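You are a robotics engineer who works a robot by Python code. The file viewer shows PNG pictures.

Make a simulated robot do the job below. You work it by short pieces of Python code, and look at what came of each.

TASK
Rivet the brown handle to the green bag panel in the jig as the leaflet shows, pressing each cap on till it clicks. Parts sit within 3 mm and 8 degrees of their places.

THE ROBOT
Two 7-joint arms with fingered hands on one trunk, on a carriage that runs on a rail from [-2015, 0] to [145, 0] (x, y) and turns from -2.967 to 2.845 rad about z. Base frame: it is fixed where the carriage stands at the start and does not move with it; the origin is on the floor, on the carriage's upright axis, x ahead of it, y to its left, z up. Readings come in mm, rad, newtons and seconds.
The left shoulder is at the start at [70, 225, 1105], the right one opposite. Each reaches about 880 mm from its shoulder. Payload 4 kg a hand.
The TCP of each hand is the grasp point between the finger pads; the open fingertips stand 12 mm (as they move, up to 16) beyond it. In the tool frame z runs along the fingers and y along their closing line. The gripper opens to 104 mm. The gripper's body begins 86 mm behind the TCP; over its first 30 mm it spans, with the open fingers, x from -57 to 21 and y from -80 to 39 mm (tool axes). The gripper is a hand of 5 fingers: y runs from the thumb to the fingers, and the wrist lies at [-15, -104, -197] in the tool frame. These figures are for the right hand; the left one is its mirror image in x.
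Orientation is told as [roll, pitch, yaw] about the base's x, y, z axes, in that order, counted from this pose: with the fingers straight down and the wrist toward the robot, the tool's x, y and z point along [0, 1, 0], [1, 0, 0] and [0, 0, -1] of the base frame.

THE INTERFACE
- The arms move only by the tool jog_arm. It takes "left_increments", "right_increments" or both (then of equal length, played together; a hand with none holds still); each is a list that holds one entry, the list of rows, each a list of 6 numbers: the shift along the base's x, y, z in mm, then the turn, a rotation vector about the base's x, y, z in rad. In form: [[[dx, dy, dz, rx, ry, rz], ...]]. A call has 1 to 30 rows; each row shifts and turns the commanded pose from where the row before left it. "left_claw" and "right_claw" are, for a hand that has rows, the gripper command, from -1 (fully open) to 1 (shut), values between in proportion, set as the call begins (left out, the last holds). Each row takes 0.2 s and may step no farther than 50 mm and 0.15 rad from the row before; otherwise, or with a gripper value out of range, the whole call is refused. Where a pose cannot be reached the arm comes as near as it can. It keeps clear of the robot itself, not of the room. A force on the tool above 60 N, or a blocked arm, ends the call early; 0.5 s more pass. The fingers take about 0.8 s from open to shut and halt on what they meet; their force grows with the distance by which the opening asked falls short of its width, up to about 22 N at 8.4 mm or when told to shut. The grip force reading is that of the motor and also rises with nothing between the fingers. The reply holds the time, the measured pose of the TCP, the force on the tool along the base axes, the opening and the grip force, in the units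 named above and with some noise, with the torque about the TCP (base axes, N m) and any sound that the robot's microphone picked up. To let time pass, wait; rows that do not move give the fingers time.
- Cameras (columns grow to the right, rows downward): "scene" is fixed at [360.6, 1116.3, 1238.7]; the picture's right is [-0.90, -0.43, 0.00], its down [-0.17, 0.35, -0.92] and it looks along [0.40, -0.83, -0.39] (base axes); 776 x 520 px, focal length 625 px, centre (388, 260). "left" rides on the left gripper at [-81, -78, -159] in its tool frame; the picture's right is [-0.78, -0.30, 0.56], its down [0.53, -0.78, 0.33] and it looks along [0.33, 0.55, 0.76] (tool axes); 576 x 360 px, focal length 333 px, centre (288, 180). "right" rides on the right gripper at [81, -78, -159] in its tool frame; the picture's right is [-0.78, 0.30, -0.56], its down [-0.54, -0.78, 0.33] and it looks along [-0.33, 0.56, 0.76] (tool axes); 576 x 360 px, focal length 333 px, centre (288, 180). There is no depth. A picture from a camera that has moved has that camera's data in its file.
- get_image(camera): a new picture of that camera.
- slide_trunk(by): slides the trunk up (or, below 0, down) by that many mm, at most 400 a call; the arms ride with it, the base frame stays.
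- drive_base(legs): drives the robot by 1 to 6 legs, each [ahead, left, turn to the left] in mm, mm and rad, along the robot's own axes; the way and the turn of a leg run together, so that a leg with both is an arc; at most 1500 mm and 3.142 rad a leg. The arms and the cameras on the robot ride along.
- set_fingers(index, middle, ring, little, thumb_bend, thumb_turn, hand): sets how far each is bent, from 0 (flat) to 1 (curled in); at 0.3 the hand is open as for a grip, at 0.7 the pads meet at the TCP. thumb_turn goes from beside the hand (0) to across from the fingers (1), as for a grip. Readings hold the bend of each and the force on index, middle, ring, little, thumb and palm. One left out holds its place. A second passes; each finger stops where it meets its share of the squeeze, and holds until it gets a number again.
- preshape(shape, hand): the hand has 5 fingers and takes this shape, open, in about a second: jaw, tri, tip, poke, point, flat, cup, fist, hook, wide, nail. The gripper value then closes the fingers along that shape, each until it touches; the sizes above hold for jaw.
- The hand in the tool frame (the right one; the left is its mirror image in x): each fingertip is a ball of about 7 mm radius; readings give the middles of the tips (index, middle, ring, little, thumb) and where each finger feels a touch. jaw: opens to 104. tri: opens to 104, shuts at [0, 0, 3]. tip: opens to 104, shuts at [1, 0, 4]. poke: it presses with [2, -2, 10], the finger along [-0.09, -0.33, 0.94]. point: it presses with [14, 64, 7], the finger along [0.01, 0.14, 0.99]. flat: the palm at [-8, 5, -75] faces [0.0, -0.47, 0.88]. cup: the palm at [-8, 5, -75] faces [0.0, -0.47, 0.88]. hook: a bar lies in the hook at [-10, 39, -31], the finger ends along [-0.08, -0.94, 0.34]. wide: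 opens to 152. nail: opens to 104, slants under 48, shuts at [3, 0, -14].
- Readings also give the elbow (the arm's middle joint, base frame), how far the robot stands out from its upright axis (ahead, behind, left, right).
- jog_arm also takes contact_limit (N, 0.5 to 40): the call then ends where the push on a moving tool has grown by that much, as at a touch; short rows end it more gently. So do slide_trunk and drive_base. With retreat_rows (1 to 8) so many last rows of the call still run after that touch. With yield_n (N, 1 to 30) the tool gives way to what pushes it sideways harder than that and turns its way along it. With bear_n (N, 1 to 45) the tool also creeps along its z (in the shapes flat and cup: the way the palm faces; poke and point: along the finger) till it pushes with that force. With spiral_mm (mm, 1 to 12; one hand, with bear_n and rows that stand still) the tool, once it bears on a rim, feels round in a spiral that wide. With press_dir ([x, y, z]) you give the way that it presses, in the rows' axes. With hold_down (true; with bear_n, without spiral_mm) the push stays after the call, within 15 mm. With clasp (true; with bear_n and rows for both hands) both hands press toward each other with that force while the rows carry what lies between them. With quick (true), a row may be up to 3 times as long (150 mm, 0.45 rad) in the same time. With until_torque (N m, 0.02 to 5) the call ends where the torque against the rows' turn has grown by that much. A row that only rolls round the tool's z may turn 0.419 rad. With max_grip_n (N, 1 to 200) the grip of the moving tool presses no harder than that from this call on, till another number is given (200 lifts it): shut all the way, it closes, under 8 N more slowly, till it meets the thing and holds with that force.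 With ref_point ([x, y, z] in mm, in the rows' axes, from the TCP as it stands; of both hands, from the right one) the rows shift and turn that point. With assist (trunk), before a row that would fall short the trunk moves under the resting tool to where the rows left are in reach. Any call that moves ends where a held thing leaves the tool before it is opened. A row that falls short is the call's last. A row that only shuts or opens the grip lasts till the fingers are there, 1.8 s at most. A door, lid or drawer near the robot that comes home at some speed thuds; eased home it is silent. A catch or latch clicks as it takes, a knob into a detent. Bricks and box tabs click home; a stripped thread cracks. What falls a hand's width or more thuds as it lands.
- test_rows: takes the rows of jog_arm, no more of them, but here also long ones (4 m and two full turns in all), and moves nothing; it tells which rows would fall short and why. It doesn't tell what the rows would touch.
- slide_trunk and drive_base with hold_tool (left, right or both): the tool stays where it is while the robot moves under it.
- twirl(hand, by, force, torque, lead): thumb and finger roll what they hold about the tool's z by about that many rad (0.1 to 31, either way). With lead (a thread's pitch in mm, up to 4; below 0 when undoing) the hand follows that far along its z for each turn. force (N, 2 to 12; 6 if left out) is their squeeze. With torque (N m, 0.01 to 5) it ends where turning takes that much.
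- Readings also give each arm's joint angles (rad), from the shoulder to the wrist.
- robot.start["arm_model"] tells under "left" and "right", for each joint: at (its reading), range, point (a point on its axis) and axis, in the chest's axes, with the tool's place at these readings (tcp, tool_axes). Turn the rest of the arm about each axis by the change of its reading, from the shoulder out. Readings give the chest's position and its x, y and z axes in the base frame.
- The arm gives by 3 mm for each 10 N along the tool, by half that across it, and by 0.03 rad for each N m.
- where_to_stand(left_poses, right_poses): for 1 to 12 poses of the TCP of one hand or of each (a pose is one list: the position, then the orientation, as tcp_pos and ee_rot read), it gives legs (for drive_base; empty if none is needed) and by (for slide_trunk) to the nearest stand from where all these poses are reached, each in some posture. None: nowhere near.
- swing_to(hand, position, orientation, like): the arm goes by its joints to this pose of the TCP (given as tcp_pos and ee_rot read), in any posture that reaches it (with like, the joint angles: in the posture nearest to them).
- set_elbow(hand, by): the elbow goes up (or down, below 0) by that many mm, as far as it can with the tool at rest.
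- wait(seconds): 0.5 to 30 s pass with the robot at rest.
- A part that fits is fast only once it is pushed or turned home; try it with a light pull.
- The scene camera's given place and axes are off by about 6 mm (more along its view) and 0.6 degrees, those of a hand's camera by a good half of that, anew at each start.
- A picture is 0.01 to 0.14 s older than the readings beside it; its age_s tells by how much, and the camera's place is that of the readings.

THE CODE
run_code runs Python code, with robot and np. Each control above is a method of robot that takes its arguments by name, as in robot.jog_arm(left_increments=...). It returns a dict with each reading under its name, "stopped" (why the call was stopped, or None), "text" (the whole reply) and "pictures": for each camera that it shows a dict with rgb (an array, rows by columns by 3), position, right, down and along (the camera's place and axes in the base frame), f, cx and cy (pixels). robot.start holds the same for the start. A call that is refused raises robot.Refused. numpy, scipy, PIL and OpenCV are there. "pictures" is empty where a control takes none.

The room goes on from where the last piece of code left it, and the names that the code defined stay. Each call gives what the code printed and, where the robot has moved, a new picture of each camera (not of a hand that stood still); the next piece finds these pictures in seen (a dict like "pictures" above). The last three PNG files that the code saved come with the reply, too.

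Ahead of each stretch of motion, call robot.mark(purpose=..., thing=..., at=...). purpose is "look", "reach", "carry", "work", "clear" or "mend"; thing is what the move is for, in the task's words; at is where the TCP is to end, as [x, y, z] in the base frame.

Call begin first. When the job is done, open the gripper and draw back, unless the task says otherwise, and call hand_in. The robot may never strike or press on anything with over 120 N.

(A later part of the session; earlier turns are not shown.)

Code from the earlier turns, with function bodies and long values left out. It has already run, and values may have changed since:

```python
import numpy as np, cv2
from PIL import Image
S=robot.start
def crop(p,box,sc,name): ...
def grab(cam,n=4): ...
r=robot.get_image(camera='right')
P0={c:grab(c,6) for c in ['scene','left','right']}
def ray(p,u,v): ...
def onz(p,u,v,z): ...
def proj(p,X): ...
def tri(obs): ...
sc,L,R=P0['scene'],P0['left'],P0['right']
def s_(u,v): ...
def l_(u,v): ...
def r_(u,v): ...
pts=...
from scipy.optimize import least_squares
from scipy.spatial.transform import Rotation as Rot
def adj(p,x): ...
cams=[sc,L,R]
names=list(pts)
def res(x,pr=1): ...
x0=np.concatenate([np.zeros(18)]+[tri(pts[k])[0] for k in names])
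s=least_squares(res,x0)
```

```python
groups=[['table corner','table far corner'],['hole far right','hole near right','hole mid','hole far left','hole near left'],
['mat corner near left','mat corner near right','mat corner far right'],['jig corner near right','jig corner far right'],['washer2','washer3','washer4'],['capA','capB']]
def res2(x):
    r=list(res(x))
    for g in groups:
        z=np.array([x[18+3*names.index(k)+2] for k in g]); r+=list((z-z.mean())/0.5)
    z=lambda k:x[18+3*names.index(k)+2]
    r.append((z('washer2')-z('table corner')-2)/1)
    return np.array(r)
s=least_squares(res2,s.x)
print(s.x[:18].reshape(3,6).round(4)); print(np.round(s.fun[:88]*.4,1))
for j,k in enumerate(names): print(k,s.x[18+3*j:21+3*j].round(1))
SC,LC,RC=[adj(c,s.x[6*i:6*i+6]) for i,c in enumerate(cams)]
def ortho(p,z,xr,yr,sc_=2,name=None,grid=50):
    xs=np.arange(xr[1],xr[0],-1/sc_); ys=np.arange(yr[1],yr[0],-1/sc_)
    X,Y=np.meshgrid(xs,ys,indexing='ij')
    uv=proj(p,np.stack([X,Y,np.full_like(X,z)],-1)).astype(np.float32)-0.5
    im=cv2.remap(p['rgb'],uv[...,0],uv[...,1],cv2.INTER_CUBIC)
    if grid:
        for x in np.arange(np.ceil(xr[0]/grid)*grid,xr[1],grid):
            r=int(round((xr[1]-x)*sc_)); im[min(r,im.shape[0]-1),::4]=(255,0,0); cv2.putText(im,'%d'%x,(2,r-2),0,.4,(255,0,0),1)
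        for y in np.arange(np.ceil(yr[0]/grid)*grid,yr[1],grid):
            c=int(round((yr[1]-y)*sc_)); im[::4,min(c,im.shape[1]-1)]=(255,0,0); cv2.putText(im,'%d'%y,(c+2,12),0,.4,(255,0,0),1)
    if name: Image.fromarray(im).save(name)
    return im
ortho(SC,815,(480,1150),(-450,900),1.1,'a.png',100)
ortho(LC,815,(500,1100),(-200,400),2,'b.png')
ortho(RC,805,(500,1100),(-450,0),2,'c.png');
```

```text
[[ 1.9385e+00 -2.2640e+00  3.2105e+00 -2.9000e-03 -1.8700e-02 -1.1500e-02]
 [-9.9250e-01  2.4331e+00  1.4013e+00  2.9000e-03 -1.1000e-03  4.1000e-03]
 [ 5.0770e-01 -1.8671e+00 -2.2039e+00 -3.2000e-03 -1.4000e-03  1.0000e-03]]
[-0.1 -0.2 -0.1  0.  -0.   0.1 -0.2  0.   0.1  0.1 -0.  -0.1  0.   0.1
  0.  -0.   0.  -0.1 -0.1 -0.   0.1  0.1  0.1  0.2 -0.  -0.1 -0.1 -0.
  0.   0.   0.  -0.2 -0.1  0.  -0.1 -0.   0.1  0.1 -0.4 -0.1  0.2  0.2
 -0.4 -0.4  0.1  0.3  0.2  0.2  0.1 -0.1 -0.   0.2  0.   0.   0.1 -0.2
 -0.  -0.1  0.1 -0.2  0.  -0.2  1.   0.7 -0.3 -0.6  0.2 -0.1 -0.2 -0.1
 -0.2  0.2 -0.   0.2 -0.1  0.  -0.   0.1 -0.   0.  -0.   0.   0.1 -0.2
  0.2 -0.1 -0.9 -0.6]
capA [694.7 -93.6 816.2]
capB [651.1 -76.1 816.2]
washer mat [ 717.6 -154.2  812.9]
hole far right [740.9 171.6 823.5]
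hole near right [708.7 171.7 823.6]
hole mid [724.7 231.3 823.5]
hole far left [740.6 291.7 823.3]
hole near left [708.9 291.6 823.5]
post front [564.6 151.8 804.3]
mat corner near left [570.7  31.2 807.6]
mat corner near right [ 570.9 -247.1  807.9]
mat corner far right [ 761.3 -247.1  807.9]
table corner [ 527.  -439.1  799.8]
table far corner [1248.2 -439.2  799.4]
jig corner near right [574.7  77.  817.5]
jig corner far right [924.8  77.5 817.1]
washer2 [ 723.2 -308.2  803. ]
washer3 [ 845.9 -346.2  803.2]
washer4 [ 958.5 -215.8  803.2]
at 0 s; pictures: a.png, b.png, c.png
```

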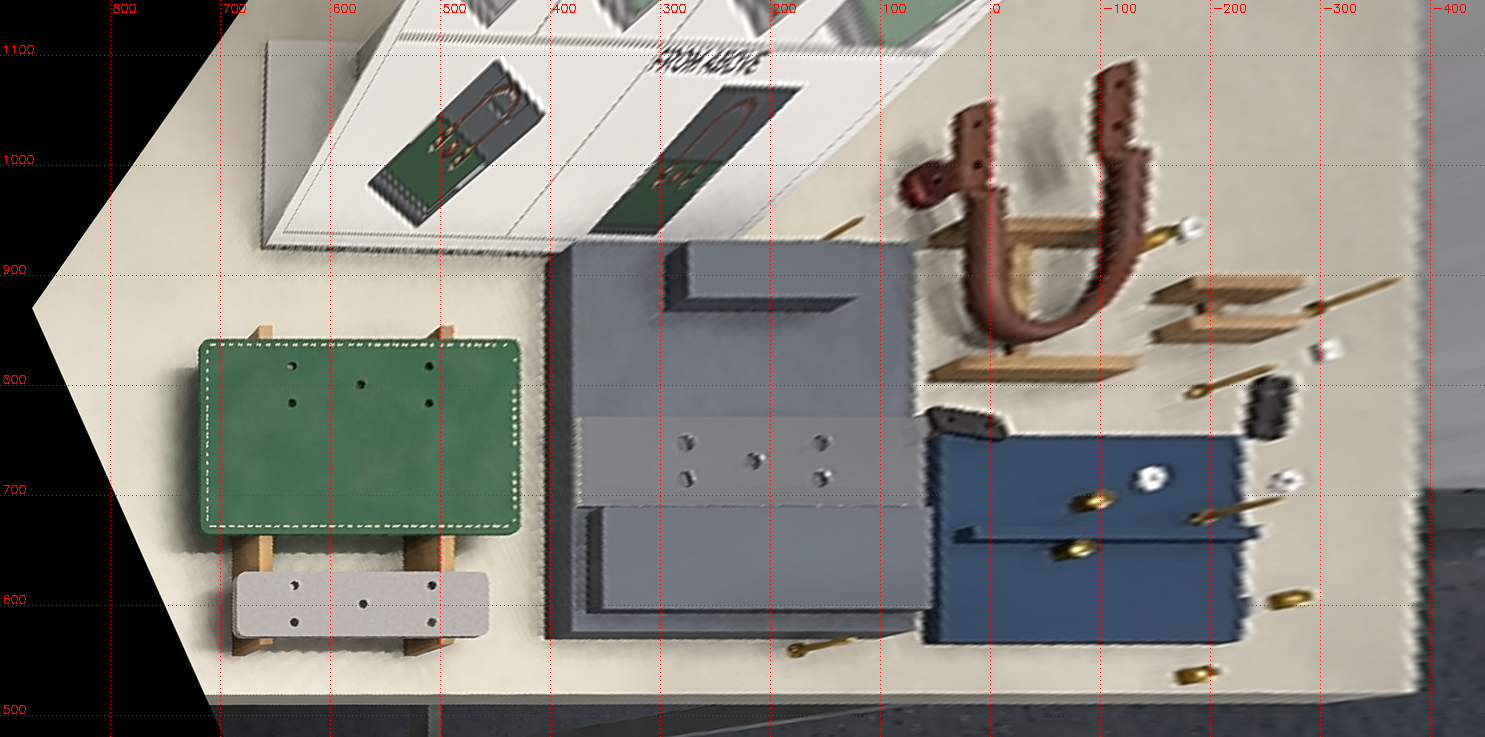

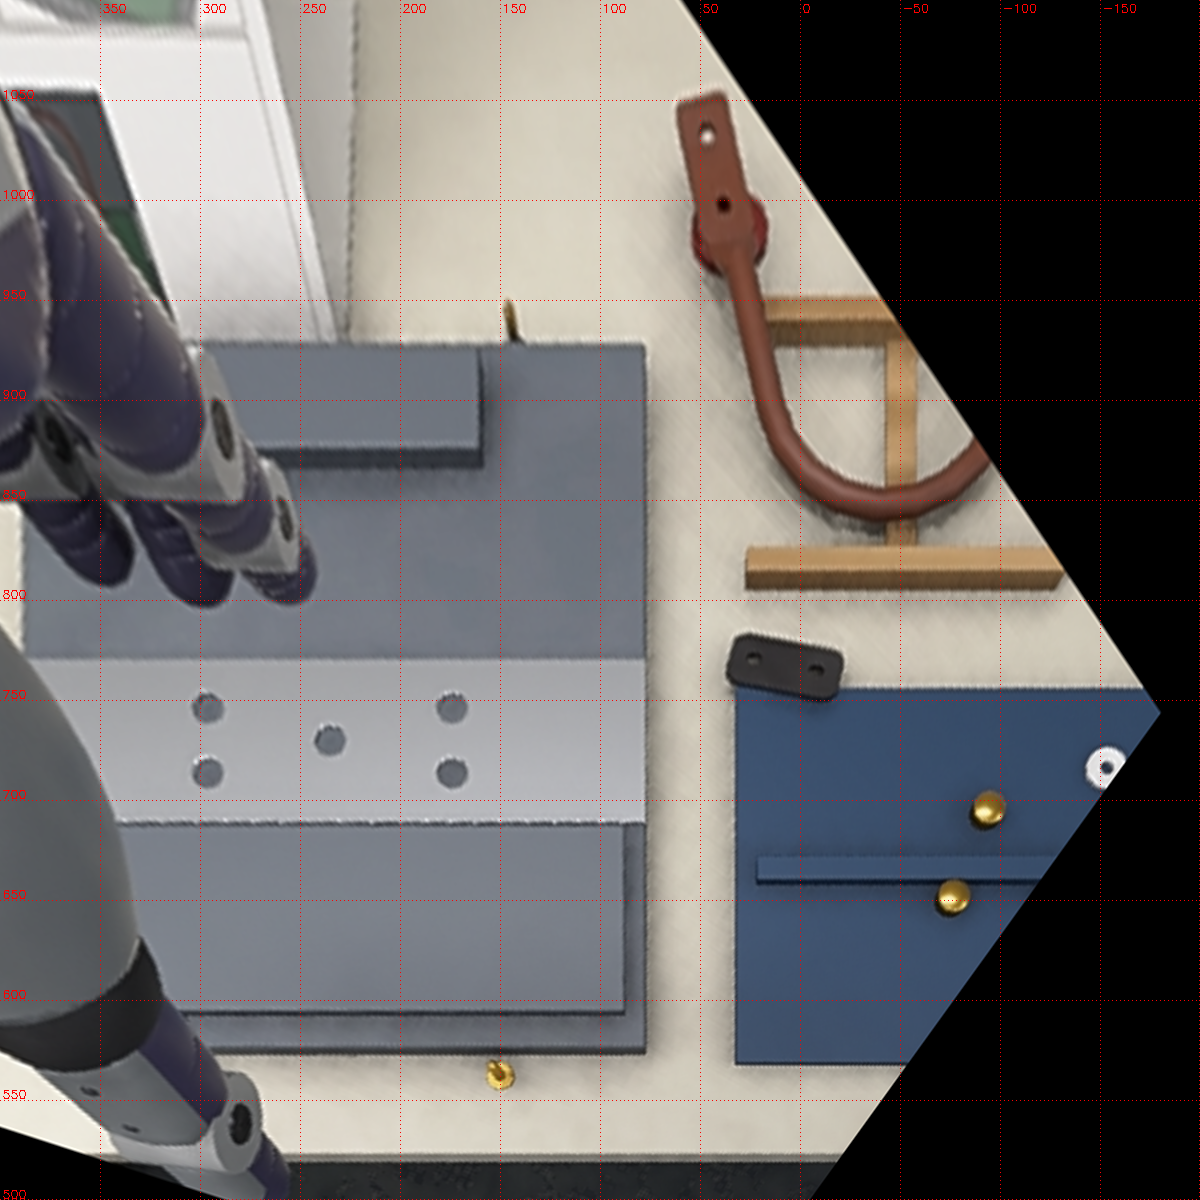

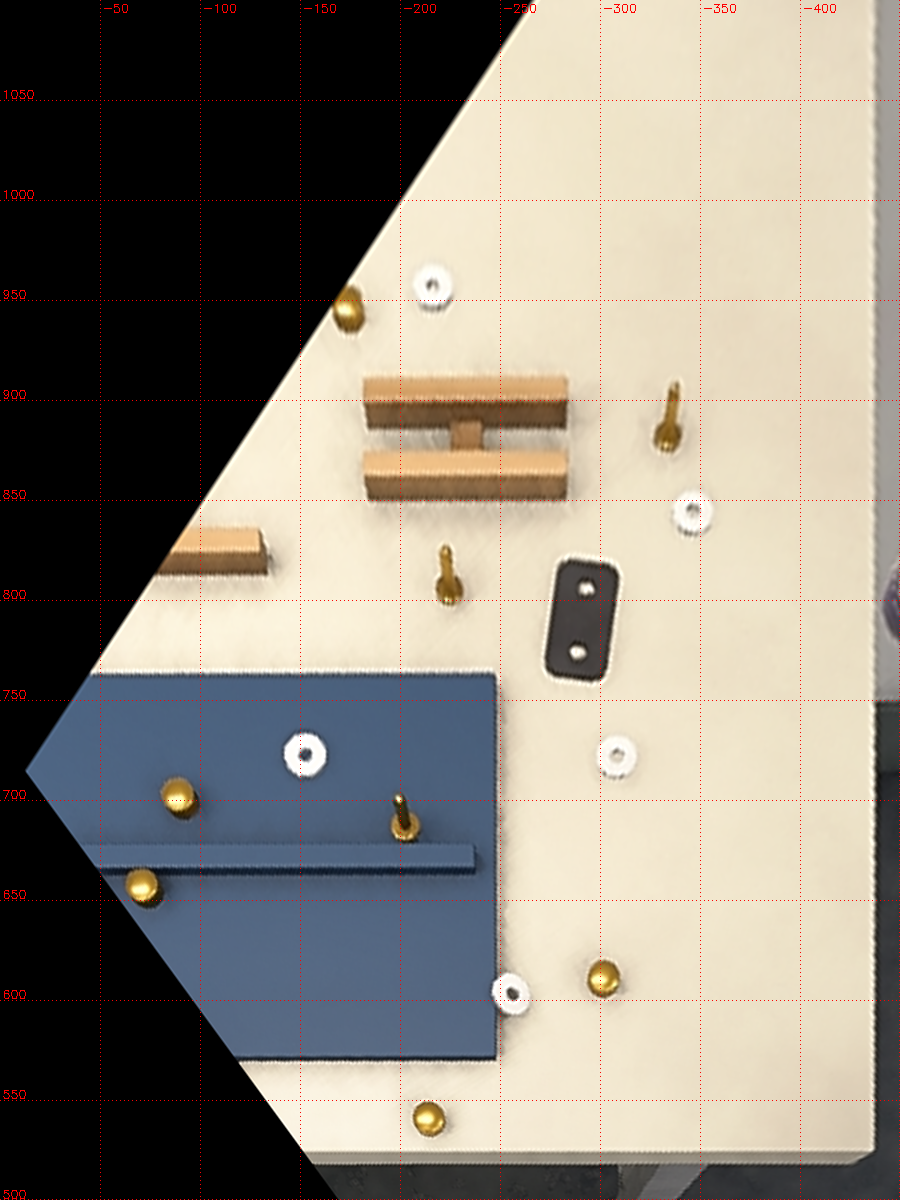

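```python
AM=S['arm_model']
R0=np.array([[0,1,0],[1,0,0],[0,0,-1.]]).T
def Rtool(rpy): return Rot.from_euler('xyz',rpy).as_matrix()@R0
def fk(h,q):
    m=AM[h]; Rm=np.eye(3); t=np.zeros(3); ps=[]; ax=[]
    for i in range(7):
        a=np.array(m['axis'][i]); a=a/np.linalg.norm(a); p=np.array(m['point'][i])
        ps.append(Rm@p+t); ax.append(Rm@a)
        Ri=Rot.from_rotvec(a*(q[i]-m['at'][i])).as_matrix()
        t=Rm@(p-Ri@p)+t; Rm=Rm@Ri
    return Rm@np.array(m['tcp'])+t, Rm@np.array(m['tool_axes']).T, np.array(ps), np.array(ax)
def ik(h,pos,Rt,base=(145,0,1105),q0=None,iters=80):
    # base: x, heading, chest z
    Rb=Rot.from_euler('z',base[1]).as_matrix()
    p=Rb.T@(np.array(pos,float)-[base[0],0,base[2]]); Rd=Rb.T@Rt
    rg=np.array(AM[h]['range']); q=np.array(AM[h]['at'] if q0 is None else q0,float)
    for it in range(iters):
        t,Rm,ps,ax=fk(h,q)
        e=np.r_[(p-t)/300,Rot.from_matrix(Rd@Rm.T).as_rotvec()]
        if np.linalg.norm(e)<5e-4: break
        J=np.vstack([np.cross(ax,t-ps).T/300,ax.T])
        if np.linalg.norm(e)>.3: e=e*.3/np.linalg.norm(e)
        dq=J.T@np.linalg.solve(J@J.T+1e-3*np.eye(6),e)
        q=np.clip(q+dq,rg[:,0]+.02,rg[:,1]-.02)
    return q,np.linalg.norm(p-t),np.linalg.norm(e[3:])
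def wristdist(h,pos,yaw,base):
    Rb=Rot.from_euler('z',base[1]).as_matrix(); sg=1 if h=='left' else -1
    sh=Rb@[70,225*sg,0]+[base[0],0,base[2]]
    w=np.array(pos)+Rtool([0,0,yaw])@[15*sg,-104,-197]
    return np.linalg.norm(w-sh)
for h in ['left','right']:
    best=0
    for q4 in np.linspace(.035,1,10):
        q=np.array(AM[h]['at']);q[3]=q4; t,Rm,ps,ax=fk(h,q); print(round(q4,2),round(np.linalg.norm(ps[5]-ps[1])),end='; ')
    print()
T={'holeFL':(741,292,825),'holeNL':(709,292,825),'holeNR':(709,171,825),'P1':(565,152,815),'P2':(935,140,815),'P5':(882,-334,815),'W4':(958,-216,800),'W3':(846,-346,800),'W5':(603,-255,805),'cap':(540,-214,805),'ros':(975,35,800)}
for base in [(145,0,1105),(145,.2,1050),(145,.35,1050),(145,.5,1050)]:
    print(base)
    for k,p in T.items():
        print('  ',k,[ (y,round(wristdist('right',p,y,base))) for y in (-.4,0,.4,.8,1.2,1.57)])
```

```text
0.04 661; 0.14 661; 0.25 660; 0.36 657; 0.46 652; 0.57 645; 0.68 636; 0.79 625; 0.89 613; 1.0 598; 
0.04 661; 0.14 661; 0.25 660; 0.36 657; 0.46 652; 0.57 645; 0.68 636; 0.79 625; 0.89 613; 1.0 598; 
(145, 0, 1105)
   holeFL [(-0.4, 695), (0, 661), (0.4, 641), (0.8, 640), (1.2, 657), (1.57, 686)]
   holeNL [(-0.4, 676), (0, 641), (0.4, 620), (0.8, 617), (1.2, 632), (1.57, 661)]
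   holeNR [(-0.4, 583), (0, 551), (0.4, 536), (0.8, 539), (1.2, 561), (1.57, 593)]
   P1 [(-0.4, 483), (0, 447), (0.4, 425), (0.8, 421), (1.2, 437), (1.57, 465)]
   P2 [(-0.4, 738), (0, 715), (0.4, 709), (0.8, 721), (1.2, 750), (1.57, 785)]
   P5 [(-0.4, 579), (0, 584), (0.4, 607), (0.8, 642), (1.2, 683), (1.57, 720)]
   W4 [(-0.4, 651), (0, 648), (0.4, 663), (0.8, 694), (1.2, 733), (1.57, 771)]
   W3 [(-0.4, 548), (0, 555), (0.4, 579), (0.8, 615), (1.2, 656), (1.57, 692)]
   W5 [(-0.4, 304), (0, 305), (0.4, 326), (0.8, 361), (1.2, 401), (1.57, 437)]
   cap [(-0.4, 249), (0, 244), (0.4, 260), (0.8, 292), (1.2, 331), (1.57, 367)]
   ros [(-0.4, 726), (0, 709), (0.4, 709), (0.8, 728), (1.2, 761), (1.57, 798)]
(145, 0.2, 1050)
   holeFL [(-0.4, 650), (0, 615), (0.4, 594), (0.8, 591), (1.2, 607), (1.57, 636)]
   holeNL [(-0.4, 631), (0, 596), (0.4, 573), (0.8, 568), (1.2, 583), (1.57, 611)]
   holeNR [(-0.4, 535), (0, 502), (0.4, 485), (0.8, 488), (1.2, 509), (1.57, 541)]
   P1 [(-0.4, 438), (0, 401), (0.4, 376), (0.8, 369), (1.2, 384), (1.57, 412)]
   P2 [(-0.4, 687), (0, 663), (0.4, 657), (0.8, 669), (1.2, 698), (1.57, 734)]
   P5 [(-0.4, 533), (0, 540), (0.4, 565), (0.8, 602), (1.2, 644), (1.57, 680)]
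   W4 [(-0.4, 601), (0, 599), (0.4, 615), (0.8, 647), (1.2, 687), (1.57, 725)]
   W3 [(-0.4, 502), (0, 510), (0.4, 537), (0.8, 574), (1.2, 616), (1.57, 652)]
   W5 [(-0.4, 249), (0, 253), (0.4, 279), (0.8, 317), (1.2, 358), (1.57, 394)]
   cap [(-0.4, 187), (0, 185), (0.4, 207), (0.8, 243), (1.2, 284), (1.57, 320)]
   ros [(-0.4, 673), (0, 655), (0.4, 656), (0.8, 676), (1.2, 709), (1.57, 746)]
(145, 0.35, 1050)
   holeFL [(-0.4, 617), (0, 582), (0.4, 560), (0.8, 556), (1.2, 572), (1.57, 601)]
   holeNL [(-0.4, 599), (0, 563), (0.4, 540), (0.8, 534), (1.2, 548), (1.57, 576)]
   holeNR [(-0.4, 501), (0, 468), (0.4, 450), (0.8, 452), (1.2, 474), (1.57, 506)]
   P1 [(-0.4, 408), (0, 370), (0.4, 343), (0.8, 335), (1.2, 349), (1.57, 377)]
   P2 [(-0.4, 651), (0, 628), (0.4, 622), (0.8, 635), (1.2, 664), (1.57, 700)]
   P5 [(-0.4, 508), (0, 517), (0.4, 544), (0.8, 582), (1.2, 624), (1.57, 660)]
   W4 [(-0.4, 571), (0, 570), (0.4, 588), (0.8, 621), (1.2, 662), (1.57, 700)]
   W3 [(-0.4, 478), (0, 489), (0.4, 517), (0.8, 556), (1.2, 597), (1.57, 633)]
   W5 [(-0.4, 223), (0, 232), (0.4, 261), (0.8, 300), (1.2, 341), (1.57, 375)]
   cap [(-0.4, 158), (0, 161), (0.4, 187), (0.8, 226), (1.2, 267), (1.57, 301)]
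   ros [(-0.4, 638), (0, 621), (0.4, 623), (0.8, 642), (1.2, 676), (1.57, 714)]
(145, 0.5, 1050)
   holeFL [(-0.4, 583), (0, 547), (0.4, 525), (0.8, 521), (1.2, 537), (1.57, 565)]
   holeNL [(-0.4, 565), (0, 529), (0.4, 505), (0.8, 499), (1.2, 513), (1.57, 541)]
   holeNR [(-0.4, 466), (0, 433), (0.4, 415), (0.8, 417), (1.2, 439), (1.57, 471)]
   P1 [(-0.4, 376), (0, 337), (0.4, 309), (0.8, 301), (1.2, 314), (1.57, 342)]
   P2 [(-0.4, 617), (0, 593), (0.4, 588), (0.8, 602), (1.2, 631), (1.57, 667)]
   P5 [(-0.4, 489), (0, 501), (0.4, 529), (0.8, 568), (1.2, 610), (1.57, 645)]
   W4 [(-0.4, 545), (0, 546), (0.4, 566), (0.8, 600), (1.2, 641), (1.57, 679)]
   W3 [(-0.4, 460), (0, 474), (0.4, 504), (0.8, 543), (1.2, 585), (1.57, 619)]
   W5 [(-0.4, 204), (0, 218), (0.4, 251), (0.8, 291), (1.2, 332), (1.57, 364)]
   cap [(-0.4, 135), (0, 146), (0.4, 178), (0.8, 218), (1.2, 258), (1.57, 290)]
   ros [(-0.4, 605), (0, 589), (0.4, 591), (0.8, 612), (1.2, 646), (1.57, 684)]
at 0 s; pictures: none, as the robot has not moved
```

```python
T2={'P4':((806,-224,815),.5),'holeFL':((741,292,835),.7),'holeNR':((709,171,835),.7),'P5':((882,-334,815),.3),'P3':((686,-202,825),.7),'P1':((565,152,815),1.2),'P2':((935,140,815),.6),'W4':((958,-216,800),.2),'W5':((603,-255,805),.7),'cap':((540,-214,805),1.0),'ros':((975,35,800),.3)}
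for base in [(145,.45,1105),(120,.45,1105)]:
    print(base); q=None
    for k,(p,y) in T2.items():
        qq,e,er=ik('right',p,Rtool([0,0,y]),base,None,200); t,Rm,ps,ax=fk('right',qq)
        Rb=Rot.from_euler('z',base[1]).as_matrix()
        print('  ',k,qq.round(2),round(e,1),round(er,3),'elbow',(Rb@ps[3]+[base[0],0,base[2]]).round())
w=robot.where_to_stand(right_poses=[list(p)+[0,0,y] for p,y in T2.values()]); print(w['text'])
```

```text
(145, 0.45, 1105)
   P4 [-0.36  1.66  0.01  1.8   1.35 -0.58  0.34] 0.0 0.0 elbow [ 480. -464. 1126.]
   holeFL [-1.13  2.55  0.98  1.56  1.13 -0.75  1.36] 213.9 0.139 elbow [ 624. -215. 1218.]
   holeNR [-1.13  2.55  0.86  1.86  0.98 -0.74  1.46] 59.6 0.117 elbow [ 625. -216. 1216.]
   P5 [ 0.11  1.33 -0.1   1.4   1.33 -0.9   0.  ] 0.1 0.0 elbow [ 476. -456. 1024.]
   P3 [ 0.39  1.88 -0.89  2.19  1.24 -0.39  0.42] 0.1 0.0 elbow [ 429. -478. 1192.]
   P1 [-1.13  2.55  0.81  2.2   0.68 -0.62  1.43] 39.1 0.086 elbow [ 625. -217. 1215.]
   P2 [-1.13  2.55  0.68  1.09  1.89 -0.41  0.51] 178.3 0.129 elbow [ 625. -218. 1213.]
   W4 [-1.13  2.24  0.32  1.19  2.04 -0.29  0.33] 0.7 0.001 elbow [ 604. -319. 1180.]
   W5 [ 0.64  2.08 -1.39  2.33  1.   -0.17  0.48] 0.0 0.0 elbow [ 362. -485. 1227.]
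   cap [ 0.64  2.1  -1.45  2.47  1.35 -0.15 -0.12] 0.0 0.0 elbow [ 355. -485. 1231.]
   ros [-1.13  2.55  0.52  1.05  1.84 -0.4   0.77] 141.9 0.129 elbow [ 626. -220. 1211.]
(120, 0.45, 1105)
   P4 [-0.63  1.8   0.17  1.7   1.52 -0.45  0.29] 0.0 0.0 elbow [ 482. -441. 1160.]
   holeFL [-1.13  2.55  0.97  1.49  1.19 -0.7   1.27] 221.4 0.137 elbow [ 599. -215. 1218.]
   holeNR [-1.13  2.55  0.85  1.78  1.04 -0.68  1.38] 63.3 0.121 elbow [ 600. -216. 1216.]
   P5 [-0.88  1.85  0.32  1.28  2.05 -0.44 -0.15] 0.0 0.0 elbow [ 503. -425. 1155.]
   P3 [ 0.34  1.83 -0.8   2.11  1.35 -0.43  0.31] 0.0 0.0 elbow [ 416. -476. 1179.]
   P1 [-1.13  2.55  0.79  2.14  0.74 -0.55  1.35] 30.9 0.066 elbow [ 600. -217. 1215.]
   P2 [-1.13  2.55  0.67  0.98  2.08 -0.41  0.33] 207.2 0.127 elbow [ 601. -218. 1213.]
   W4 [-1.13  2.38  0.17  1.04  2.74 -0.27 -0.19] 34.4 0.052 elbow [ 592. -279. 1193.]
   W5 [ 0.51  2.05 -1.26  2.27  1.12 -0.15  0.42] 0.0 0.0 elbow [ 359. -479. 1229.]
   cap [ 0.59  2.06 -1.35  2.41  1.53 -0.17 -0.25] 0.0 0.0 elbow [ 347. -483. 1227.]
   ros [-1.13  2.55  0.51  0.93  2.05 -0.4   0.57] 176.9 0.127 elbow [ 601. -221. 1211.]
legs: [[145.7, 0.0, 0.0], [0.0, 0.0, 0.524]]
by: 0.0
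at 0 s; pictures: scene
```

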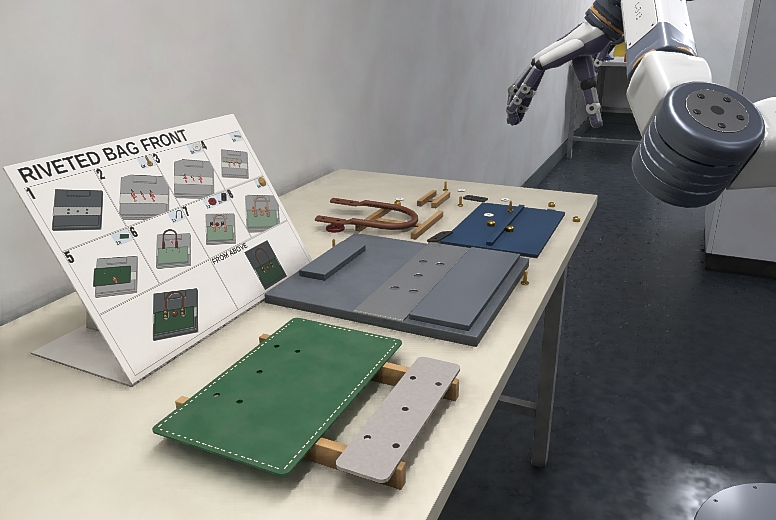

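```python
def Rz(a): return Rot.from_euler('z',a).as_matrix()
def rows_between(p0,Ra,p1,Rb,smax=45,amax=.13,n=None,ease=False):
    d=np.array(p1,float)-p0; rv=Rot.from_matrix(Rb@Ra.T).as_rotvec()
    if n is None: n=max(1,int(np.ceil(max(np.linalg.norm(d)/smax,np.linalg.norm(rv)/amax))))
    return [list(np.r_[d/n,rv/n]) for i in range(n)]
def virt_test(h,seq,base):
    Rb=Rz(base[1]); p=np.array(S[h+'_tcp_pos']); Rc=Rtool(S[h+'_ee_rot']); rows=[]
    for pos,Rt in seq:
        p1=Rb.T@(np.array(pos,float)-[base[0],0,base[2]-1105]); R1=Rb.T@Rt
        rows+=rows_between(p,Rc,p1,R1,n=1); p,Rc=p1,R1
    return robot.test_rows(**{h+'_increments':[rows]})['text']
base=(145,.5,1105)
def Y(y): return Rtool([0,0,y])
print(virt_test('right',[((806,-224,815),Y(.5)),((806,-224,900),Y(.5)),((741,292,900),Y(.7)),((741,292,835),Y(.7)),((741,292,900),Y(.7)),((882,-334,900),Y(.3)),((882,-334,815),Y(.3))],base))
print(virt_test('right',[((806,-224,815),Y(.5)),((806,-224,900),Y(.5)),((741,292,900),Y(.7)),((935,140,900),Y(.6)),((935,140,815),Y(.6)),((565,152,900),Y(1.2)),((565,152,815),Y(1.2))],base))
print(virt_test('right',[((806,-224,815),Y(.5)),((741,292,900),Y(.7)),((540,-214,900),Y(1)),((540,-214,805),Y(1)),((603,-255,805),Y(.7)),((975,35,800),Y(.3))],base))
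```

```text
right hand would fall short: row 3, 4, 5, 6 (row 3: joint 1, 2 at its end (1 is at the shoulder); short by 106.0 mm and 0.035 rad; another posture of the arm reaches the last pose; with assist the robot looks for a place from which the rows are in reach)
right fingertips at the last pose, as now bent (base frame): [[546.0, -652.0, 812.0], [544.0, -669.0, 811.0], [540.0, -685.0, 815.0], [535.0, -700.0, 834.0], [430.0, -634.0, 813.0]]
right hand would fall short: row 3, 4, 5, 6, 7 (row 3: joint 1, 2 at its end (1 is at the shoulder); short by 106.0 mm and 0.035 rad; another posture of the arm reaches the last pose; with assist the robot looks for a place from which the rows are in reach)
right fingertips at the last pose, as now bent (base frame): [[483.0, -26.0, 812.0], [495.0, -38.0, 811.0], [506.0, -51.0, 815.0], [514.0, -64.0, 834.0], [398.0, -106.0, 813.0]]
right hand would fall short: row 3, 4, 5 (row 3: joint 4 at its end (1 is at the shoulder); short by 183.0 mm and 0.105 rad; another posture of the arm reaches the last pose; with assist the robot looks for a place from which the rows are in reach)
right fingertips at the last pose, as now bent (base frame): [[805.0, -373.0, 797.0], [802.0, -389.0, 796.0], [799.0, -406.0, 800.0], [794.0, -420.0, 819.0], [689.0, -355.0, 798.0]]
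at 0 s; pictures: scene
```

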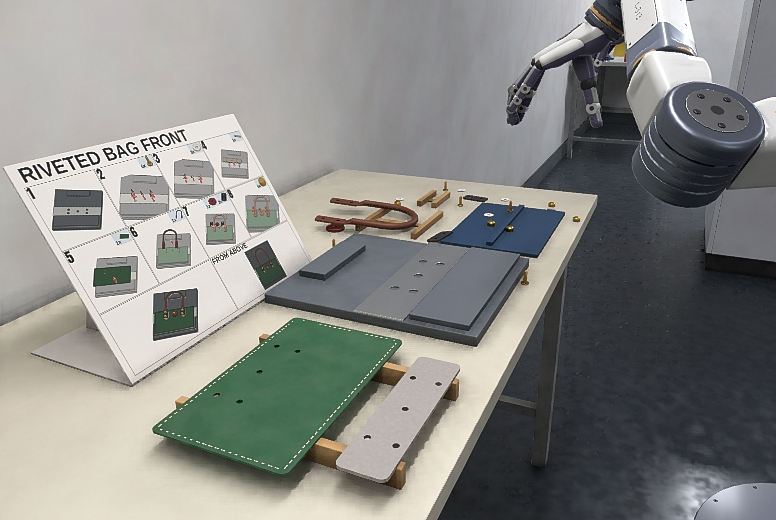

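```python
def all_ik(h,pos,Rt,base,n=40,seed=0):
    rng=np.random.default_rng(seed); rg=np.array(AM[h]['range']); out=[]
    for i in range(n):
        q,e,er=ik(h,pos,Rt,base,rng.uniform(rg[:,0],rg[:,1]),100)
        if e<1 and er<.005:
            t,Rm,ps,ax=fk(h,q); el=Rz(base[1])@ps[3]+[base[0],0,base[2]]
            out.append((np.min(np.minimum(q-rg[:,0],rg[:,1]-q)),q,el))
    return sorted(out,key=lambda a:-a[0])
base=(145,.5,1105)
for k in ['P4','holeFL','holeNR','P5','P1','P2','cap']:
    p,y=T2[k]; print(k)
    for m,q,el in all_ik('right',p,Y(y),base,30)[:6]: print('   ',round(m,2),q.round(2),el.round())
```

```text
P4
    0.69 [ 0.5   1.67 -0.86  1.83  1.36 -0.57  0.33] [ 479. -461. 1129.]
    0.69 [-0.17  1.01  0.39  1.83  1.05 -1.22  0.02] [ 444. -425.  929.]
    0.3 [ 1.24 -0.11  1.54  1.83  2.54  1.71  1.51] [589.   4. 994.]
    0.18 [ 0.16  0.56  0.58  1.83 -2.43  1.63  2.82] [ 459. -301.  829.]
    0.18 [ 0.35  0.34  0.73  1.83 -2.68  1.79  2.57] [ 481. -216.  813.]
    0.15 [-0.46  2.16 -0.4   1.83 -2.71  0.   -1.46] [ 537. -369. 1262.]
holeFL
    0.7 [ 1.52  0.38 -1.71  1.43 -2.16  1.03 -2.07] [ 649. -102. 1086.]
    0.69 [ 1.5   0.38 -1.68  1.43 -2.18  1.04 -2.09] [ 648. -103. 1079.]
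    0.47 [ 1.23  0.35 -1.28  1.43 -2.39  1.25 -2.28] [ 633. -104. 1002.]
    0.15 [ 0.71 -0.25 -0.19  1.43 -0.11 -1.53  0.05] [472.  23. 868.]
    0.02 [ 0.69 -0.38 -0.04  1.43 -0.25 -1.5  -0.08] [444.  50. 874.]
    0.02 [ 0.85  0.09 -0.63  1.43 -2.84  1.49 -2.7 ] [557. -53. 894.]
holeNR
    0.54 [ 1.32  0.74 -1.48  1.89 -2.32  1.19 -2.08] [ 643. -228. 1042.]
    0.45 [ 1.08  0.69 -1.18  1.89 -2.41  1.33 -2.23] [ 627. -224.  983.]
    0.44 [ 1.06  0.68 -1.15  1.89 -2.42  1.35 -2.25] [ 625. -223.  978.]
    0.3 [ 0.53  0.12 -0.31  1.89  0.2  -1.71  0.2 ] [ 497. -105.  823.]
    0.21 [ 1.99  0.53 -2.36  1.89 -2.18  0.71 -1.62] [ 636. -171. 1216.]
    0.2 [ 0.47 -0.2  -0.06  1.89 -0.09 -1.73 -0.15] [430. -23. 818.]
P5
    0.97 [ 0.61  1.6  -0.92  1.42  1.62 -0.62  0.03] [ 490. -456. 1106.]
    0.85 [-0.3   1.4   0.22  1.42  1.41 -0.82  0.01] [ 478. -457. 1048.]
    0.31 [ 0.34  0.67  0.66  1.42 -2.53  1.53  2.69] [ 509. -310.  867.]
    0.21 [1.15 0.23 1.44 1.42 2.65 1.58 1.81] [ 623. -106.  973.]
    0.19 [ 2.11  0.57  2.37  1.42 -1.52 -0.71 -1.9 ] [ 624. -216. 1236.]
    0.16 [-0.99  1.54  0.73  1.42  1.58 -0.66  0.03] [ 487. -457. 1094.]
P1
    0.28 [ 0.68  0.67 -0.91  2.24 -2.42  1.4  -2.65] [ 571. -249.  898.]
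    0.28 [ 0.94  0.78 -1.2   2.24 -2.37  1.24 -2.48] [ 607. -260.  959.]
    0.17 [ 2.    0.56 -2.4   2.24 -2.51  0.62 -1.63] [ 637. -181. 1214.]
    0.13 [ 0.19 -0.16 -0.19  2.24  0.19 -1.87 -0.4 ] [358. -74. 779.]
    0.02 [ 0.25  0.06 -0.32  2.24 -2.78  1.81  2.98] [ 411. -129.  780.]
    0.02 [ 0.39  0.37 -0.54  2.24 -2.58  1.65 -2.98] [ 488. -197.  814.]
P2
    0.96 [ 1.28  0.56 -1.28  1.    1.06 -0.94  0.38] [ 645. -171. 1025.]
    0.5 [ 0.93  0.1   0.01  1.    0.16 -1.29 -0.16] [579. -58. 918.]
    0.31 [ 1.43  0.58 -1.59  1.   -1.89  0.82 -2.69] [ 652. -173. 1062.]
    0.18 [ 1.18  0.53 -1.06  1.   -2.21  1.02 -2.82] [ 638. -165. 1000.]
    0.16 [ 1.76 -0.25  2.39  1.   -1.57 -0.62 -1.05] [ 570.   55. 1155.]
    0.02 [ 1.02  0.4  -0.62  1.   -2.5   1.16 -2.98] [ 618. -136.  953.]
cap
    0.04 [-0.56  0.3   0.98  2.47  1.26 -1.7  -0.65] [ 229. -343.  828.]
    0.04 [-0.73  0.41  0.95  2.47  1.31 -1.5  -0.59] [ 215. -390.  871.]
    0.04 [ 2.32  0.51  2.19  2.47  1.74  1.08 -0.18] [ 593. -217. 1293.]
    0.04 [ 0.5   2.18 -1.45  2.47 -0.1  -0.01  1.33] [ 381. -459. 1262.]
    0.04 [-0.65  0.35  0.96  2.47 -1.86  1.6   2.52] [ 221. -367.  848.]
    0.04 [-0.74  0.42  0.95  2.47 -1.83  1.49  2.56] [ 214. -393.  873.]
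at 0 s; pictures: none, as the robot has not moved
```

```python
robot.mark(purpose='reach',thing='rivet post',at=[806,-224,815])
r=robot.drive_base(legs=[[145,0,0],[0,0,0.38]])
print(r['text'])
P1={c:grab(c,3) for c in ['scene','left','right']}
for c in ['left','right']: print(c,[P1[c][k] for k in ['position','right','down','along']])
```

```text
time_s: 2.8
left_tcp_pos: [592.8, 334.0, 1073.9]
left_ee_rot: [0.001, 0.002, 0.381]
left_force: [0.7, -0.1, -0.1]
left_torque: [-0.03, -0.01, 0.02]
left_width: 103.7
left_grasp_force: 0.1
left_shape: jaw
left_bend: [0.3, 0.3, 0.3, 0.3, 0.3, 0.97]
left_finger forces: [0.1, 0.0, 0.1, 0.0, 0.0, 0.0]
left_fingertips: [[-5.7, 57.8, 2.6], [11.2, 59.0, 4.5], [28.4, 59.8, -0.3], [44.1, 56.7, -19.1], [0.1, -59.0, 2.1]]
left_joint angles: [1.518, 0.648, -0.967, 1.941, 1.098, -1.869, 1.052]
left_elbow: [317.9, 517.2, 1101.4]
right_tcp_pos: [739.1, -134.3, 1082.1]
right_ee_rot: [-0.002, 0.002, 0.378]
right_force: [-0.5, 0.6, 0.1]
right_torque: [0.01, -0.03, 0.03]
right_width: 103.8
right_grasp_force: 0.2
right_shape: jaw
right_bend: [0.3, 0.3, 0.3, 0.3, 0.3, 0.97]
right_finger forces: [0.0, 0.1, 0.0, 0.1, 0.0, 0.1]
right_fingertips: [[5.7, 57.3, 3.6], [-10.4, 59.2, 3.9], [-27.3, 58.8, 0.7], [-43.1, 57.7, -18.8], [0.1, -59.0, 1.4]]
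right_joint angles: [-0.096, 2.201, 0.272, 1.988, 1.827, -0.897, 0.648]
right_elbow: [428.8, -422.9, 1307.9]
trunk travel left (down, up): [-600.0, 340.0]
robot x, y, heading: [144.2, 2.6, 0.377]
stands out: [615.0, 2258.0, 998.0, 577.0]
chest position: [145.1, 0.6, 1105.3]
chest axes: [[0.9291, 0.3699, -0.0001], [-0.3699, 0.9291, -0.0003], [0.0, 0.0003, 1.0]]
left [array([ 549.2,  228.4, 1233.3]), array([ 0.014 , -0.8312, -0.5558]), array([-0.9197,  0.2073, -0.3333]), array([ 0.3922,  0.5159, -0.7616])]
right [array([ 634.5,  -87. , 1240.8]), array([ 0.5624, -0.6109,  0.5573]), array([-0.5236, -0.7847, -0.3317]), array([ 0.6399, -0.1053, -0.7612])]
at 3 s; pictures: scene, right, left
```

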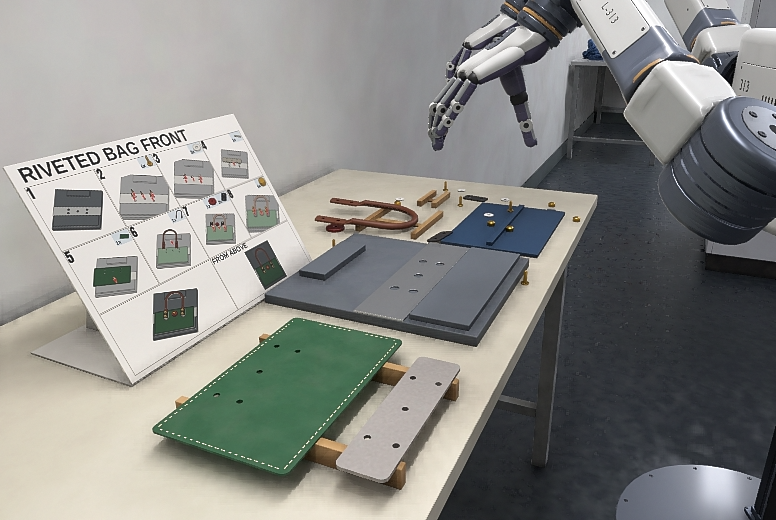

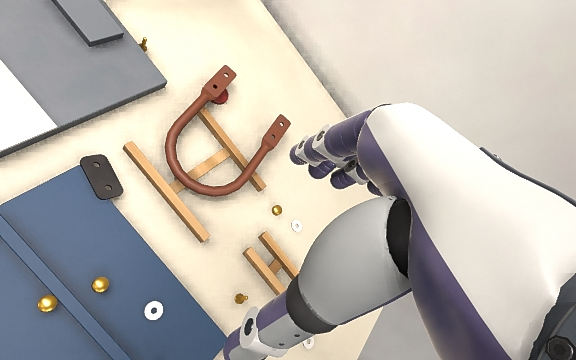

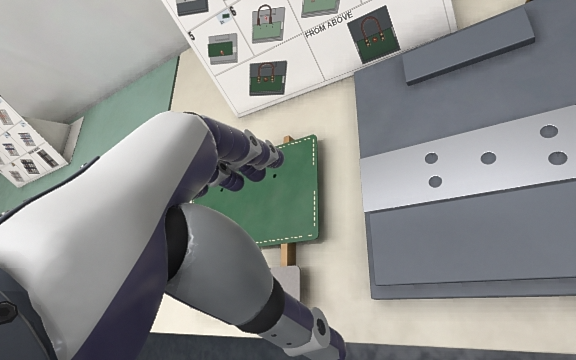

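```python
crop(P1['left'],(160,0,460,130),5,'a.png')
crop(P1['right'],(0,0,360,360),4,'b.png')
crop(P1['left'],(260,0,576,330),4,'c.png')
r1=robot.get_image(camera='right')['pictures']['right'];print(r1['position'],r1['age_s'], seen['right']['position'])
```

```text
[ 634.5  -87.  1240.8] 0.115 [ 634.5  -87.  1240.8]
at 3 s; pictures: a.png, b.png, c.png
```

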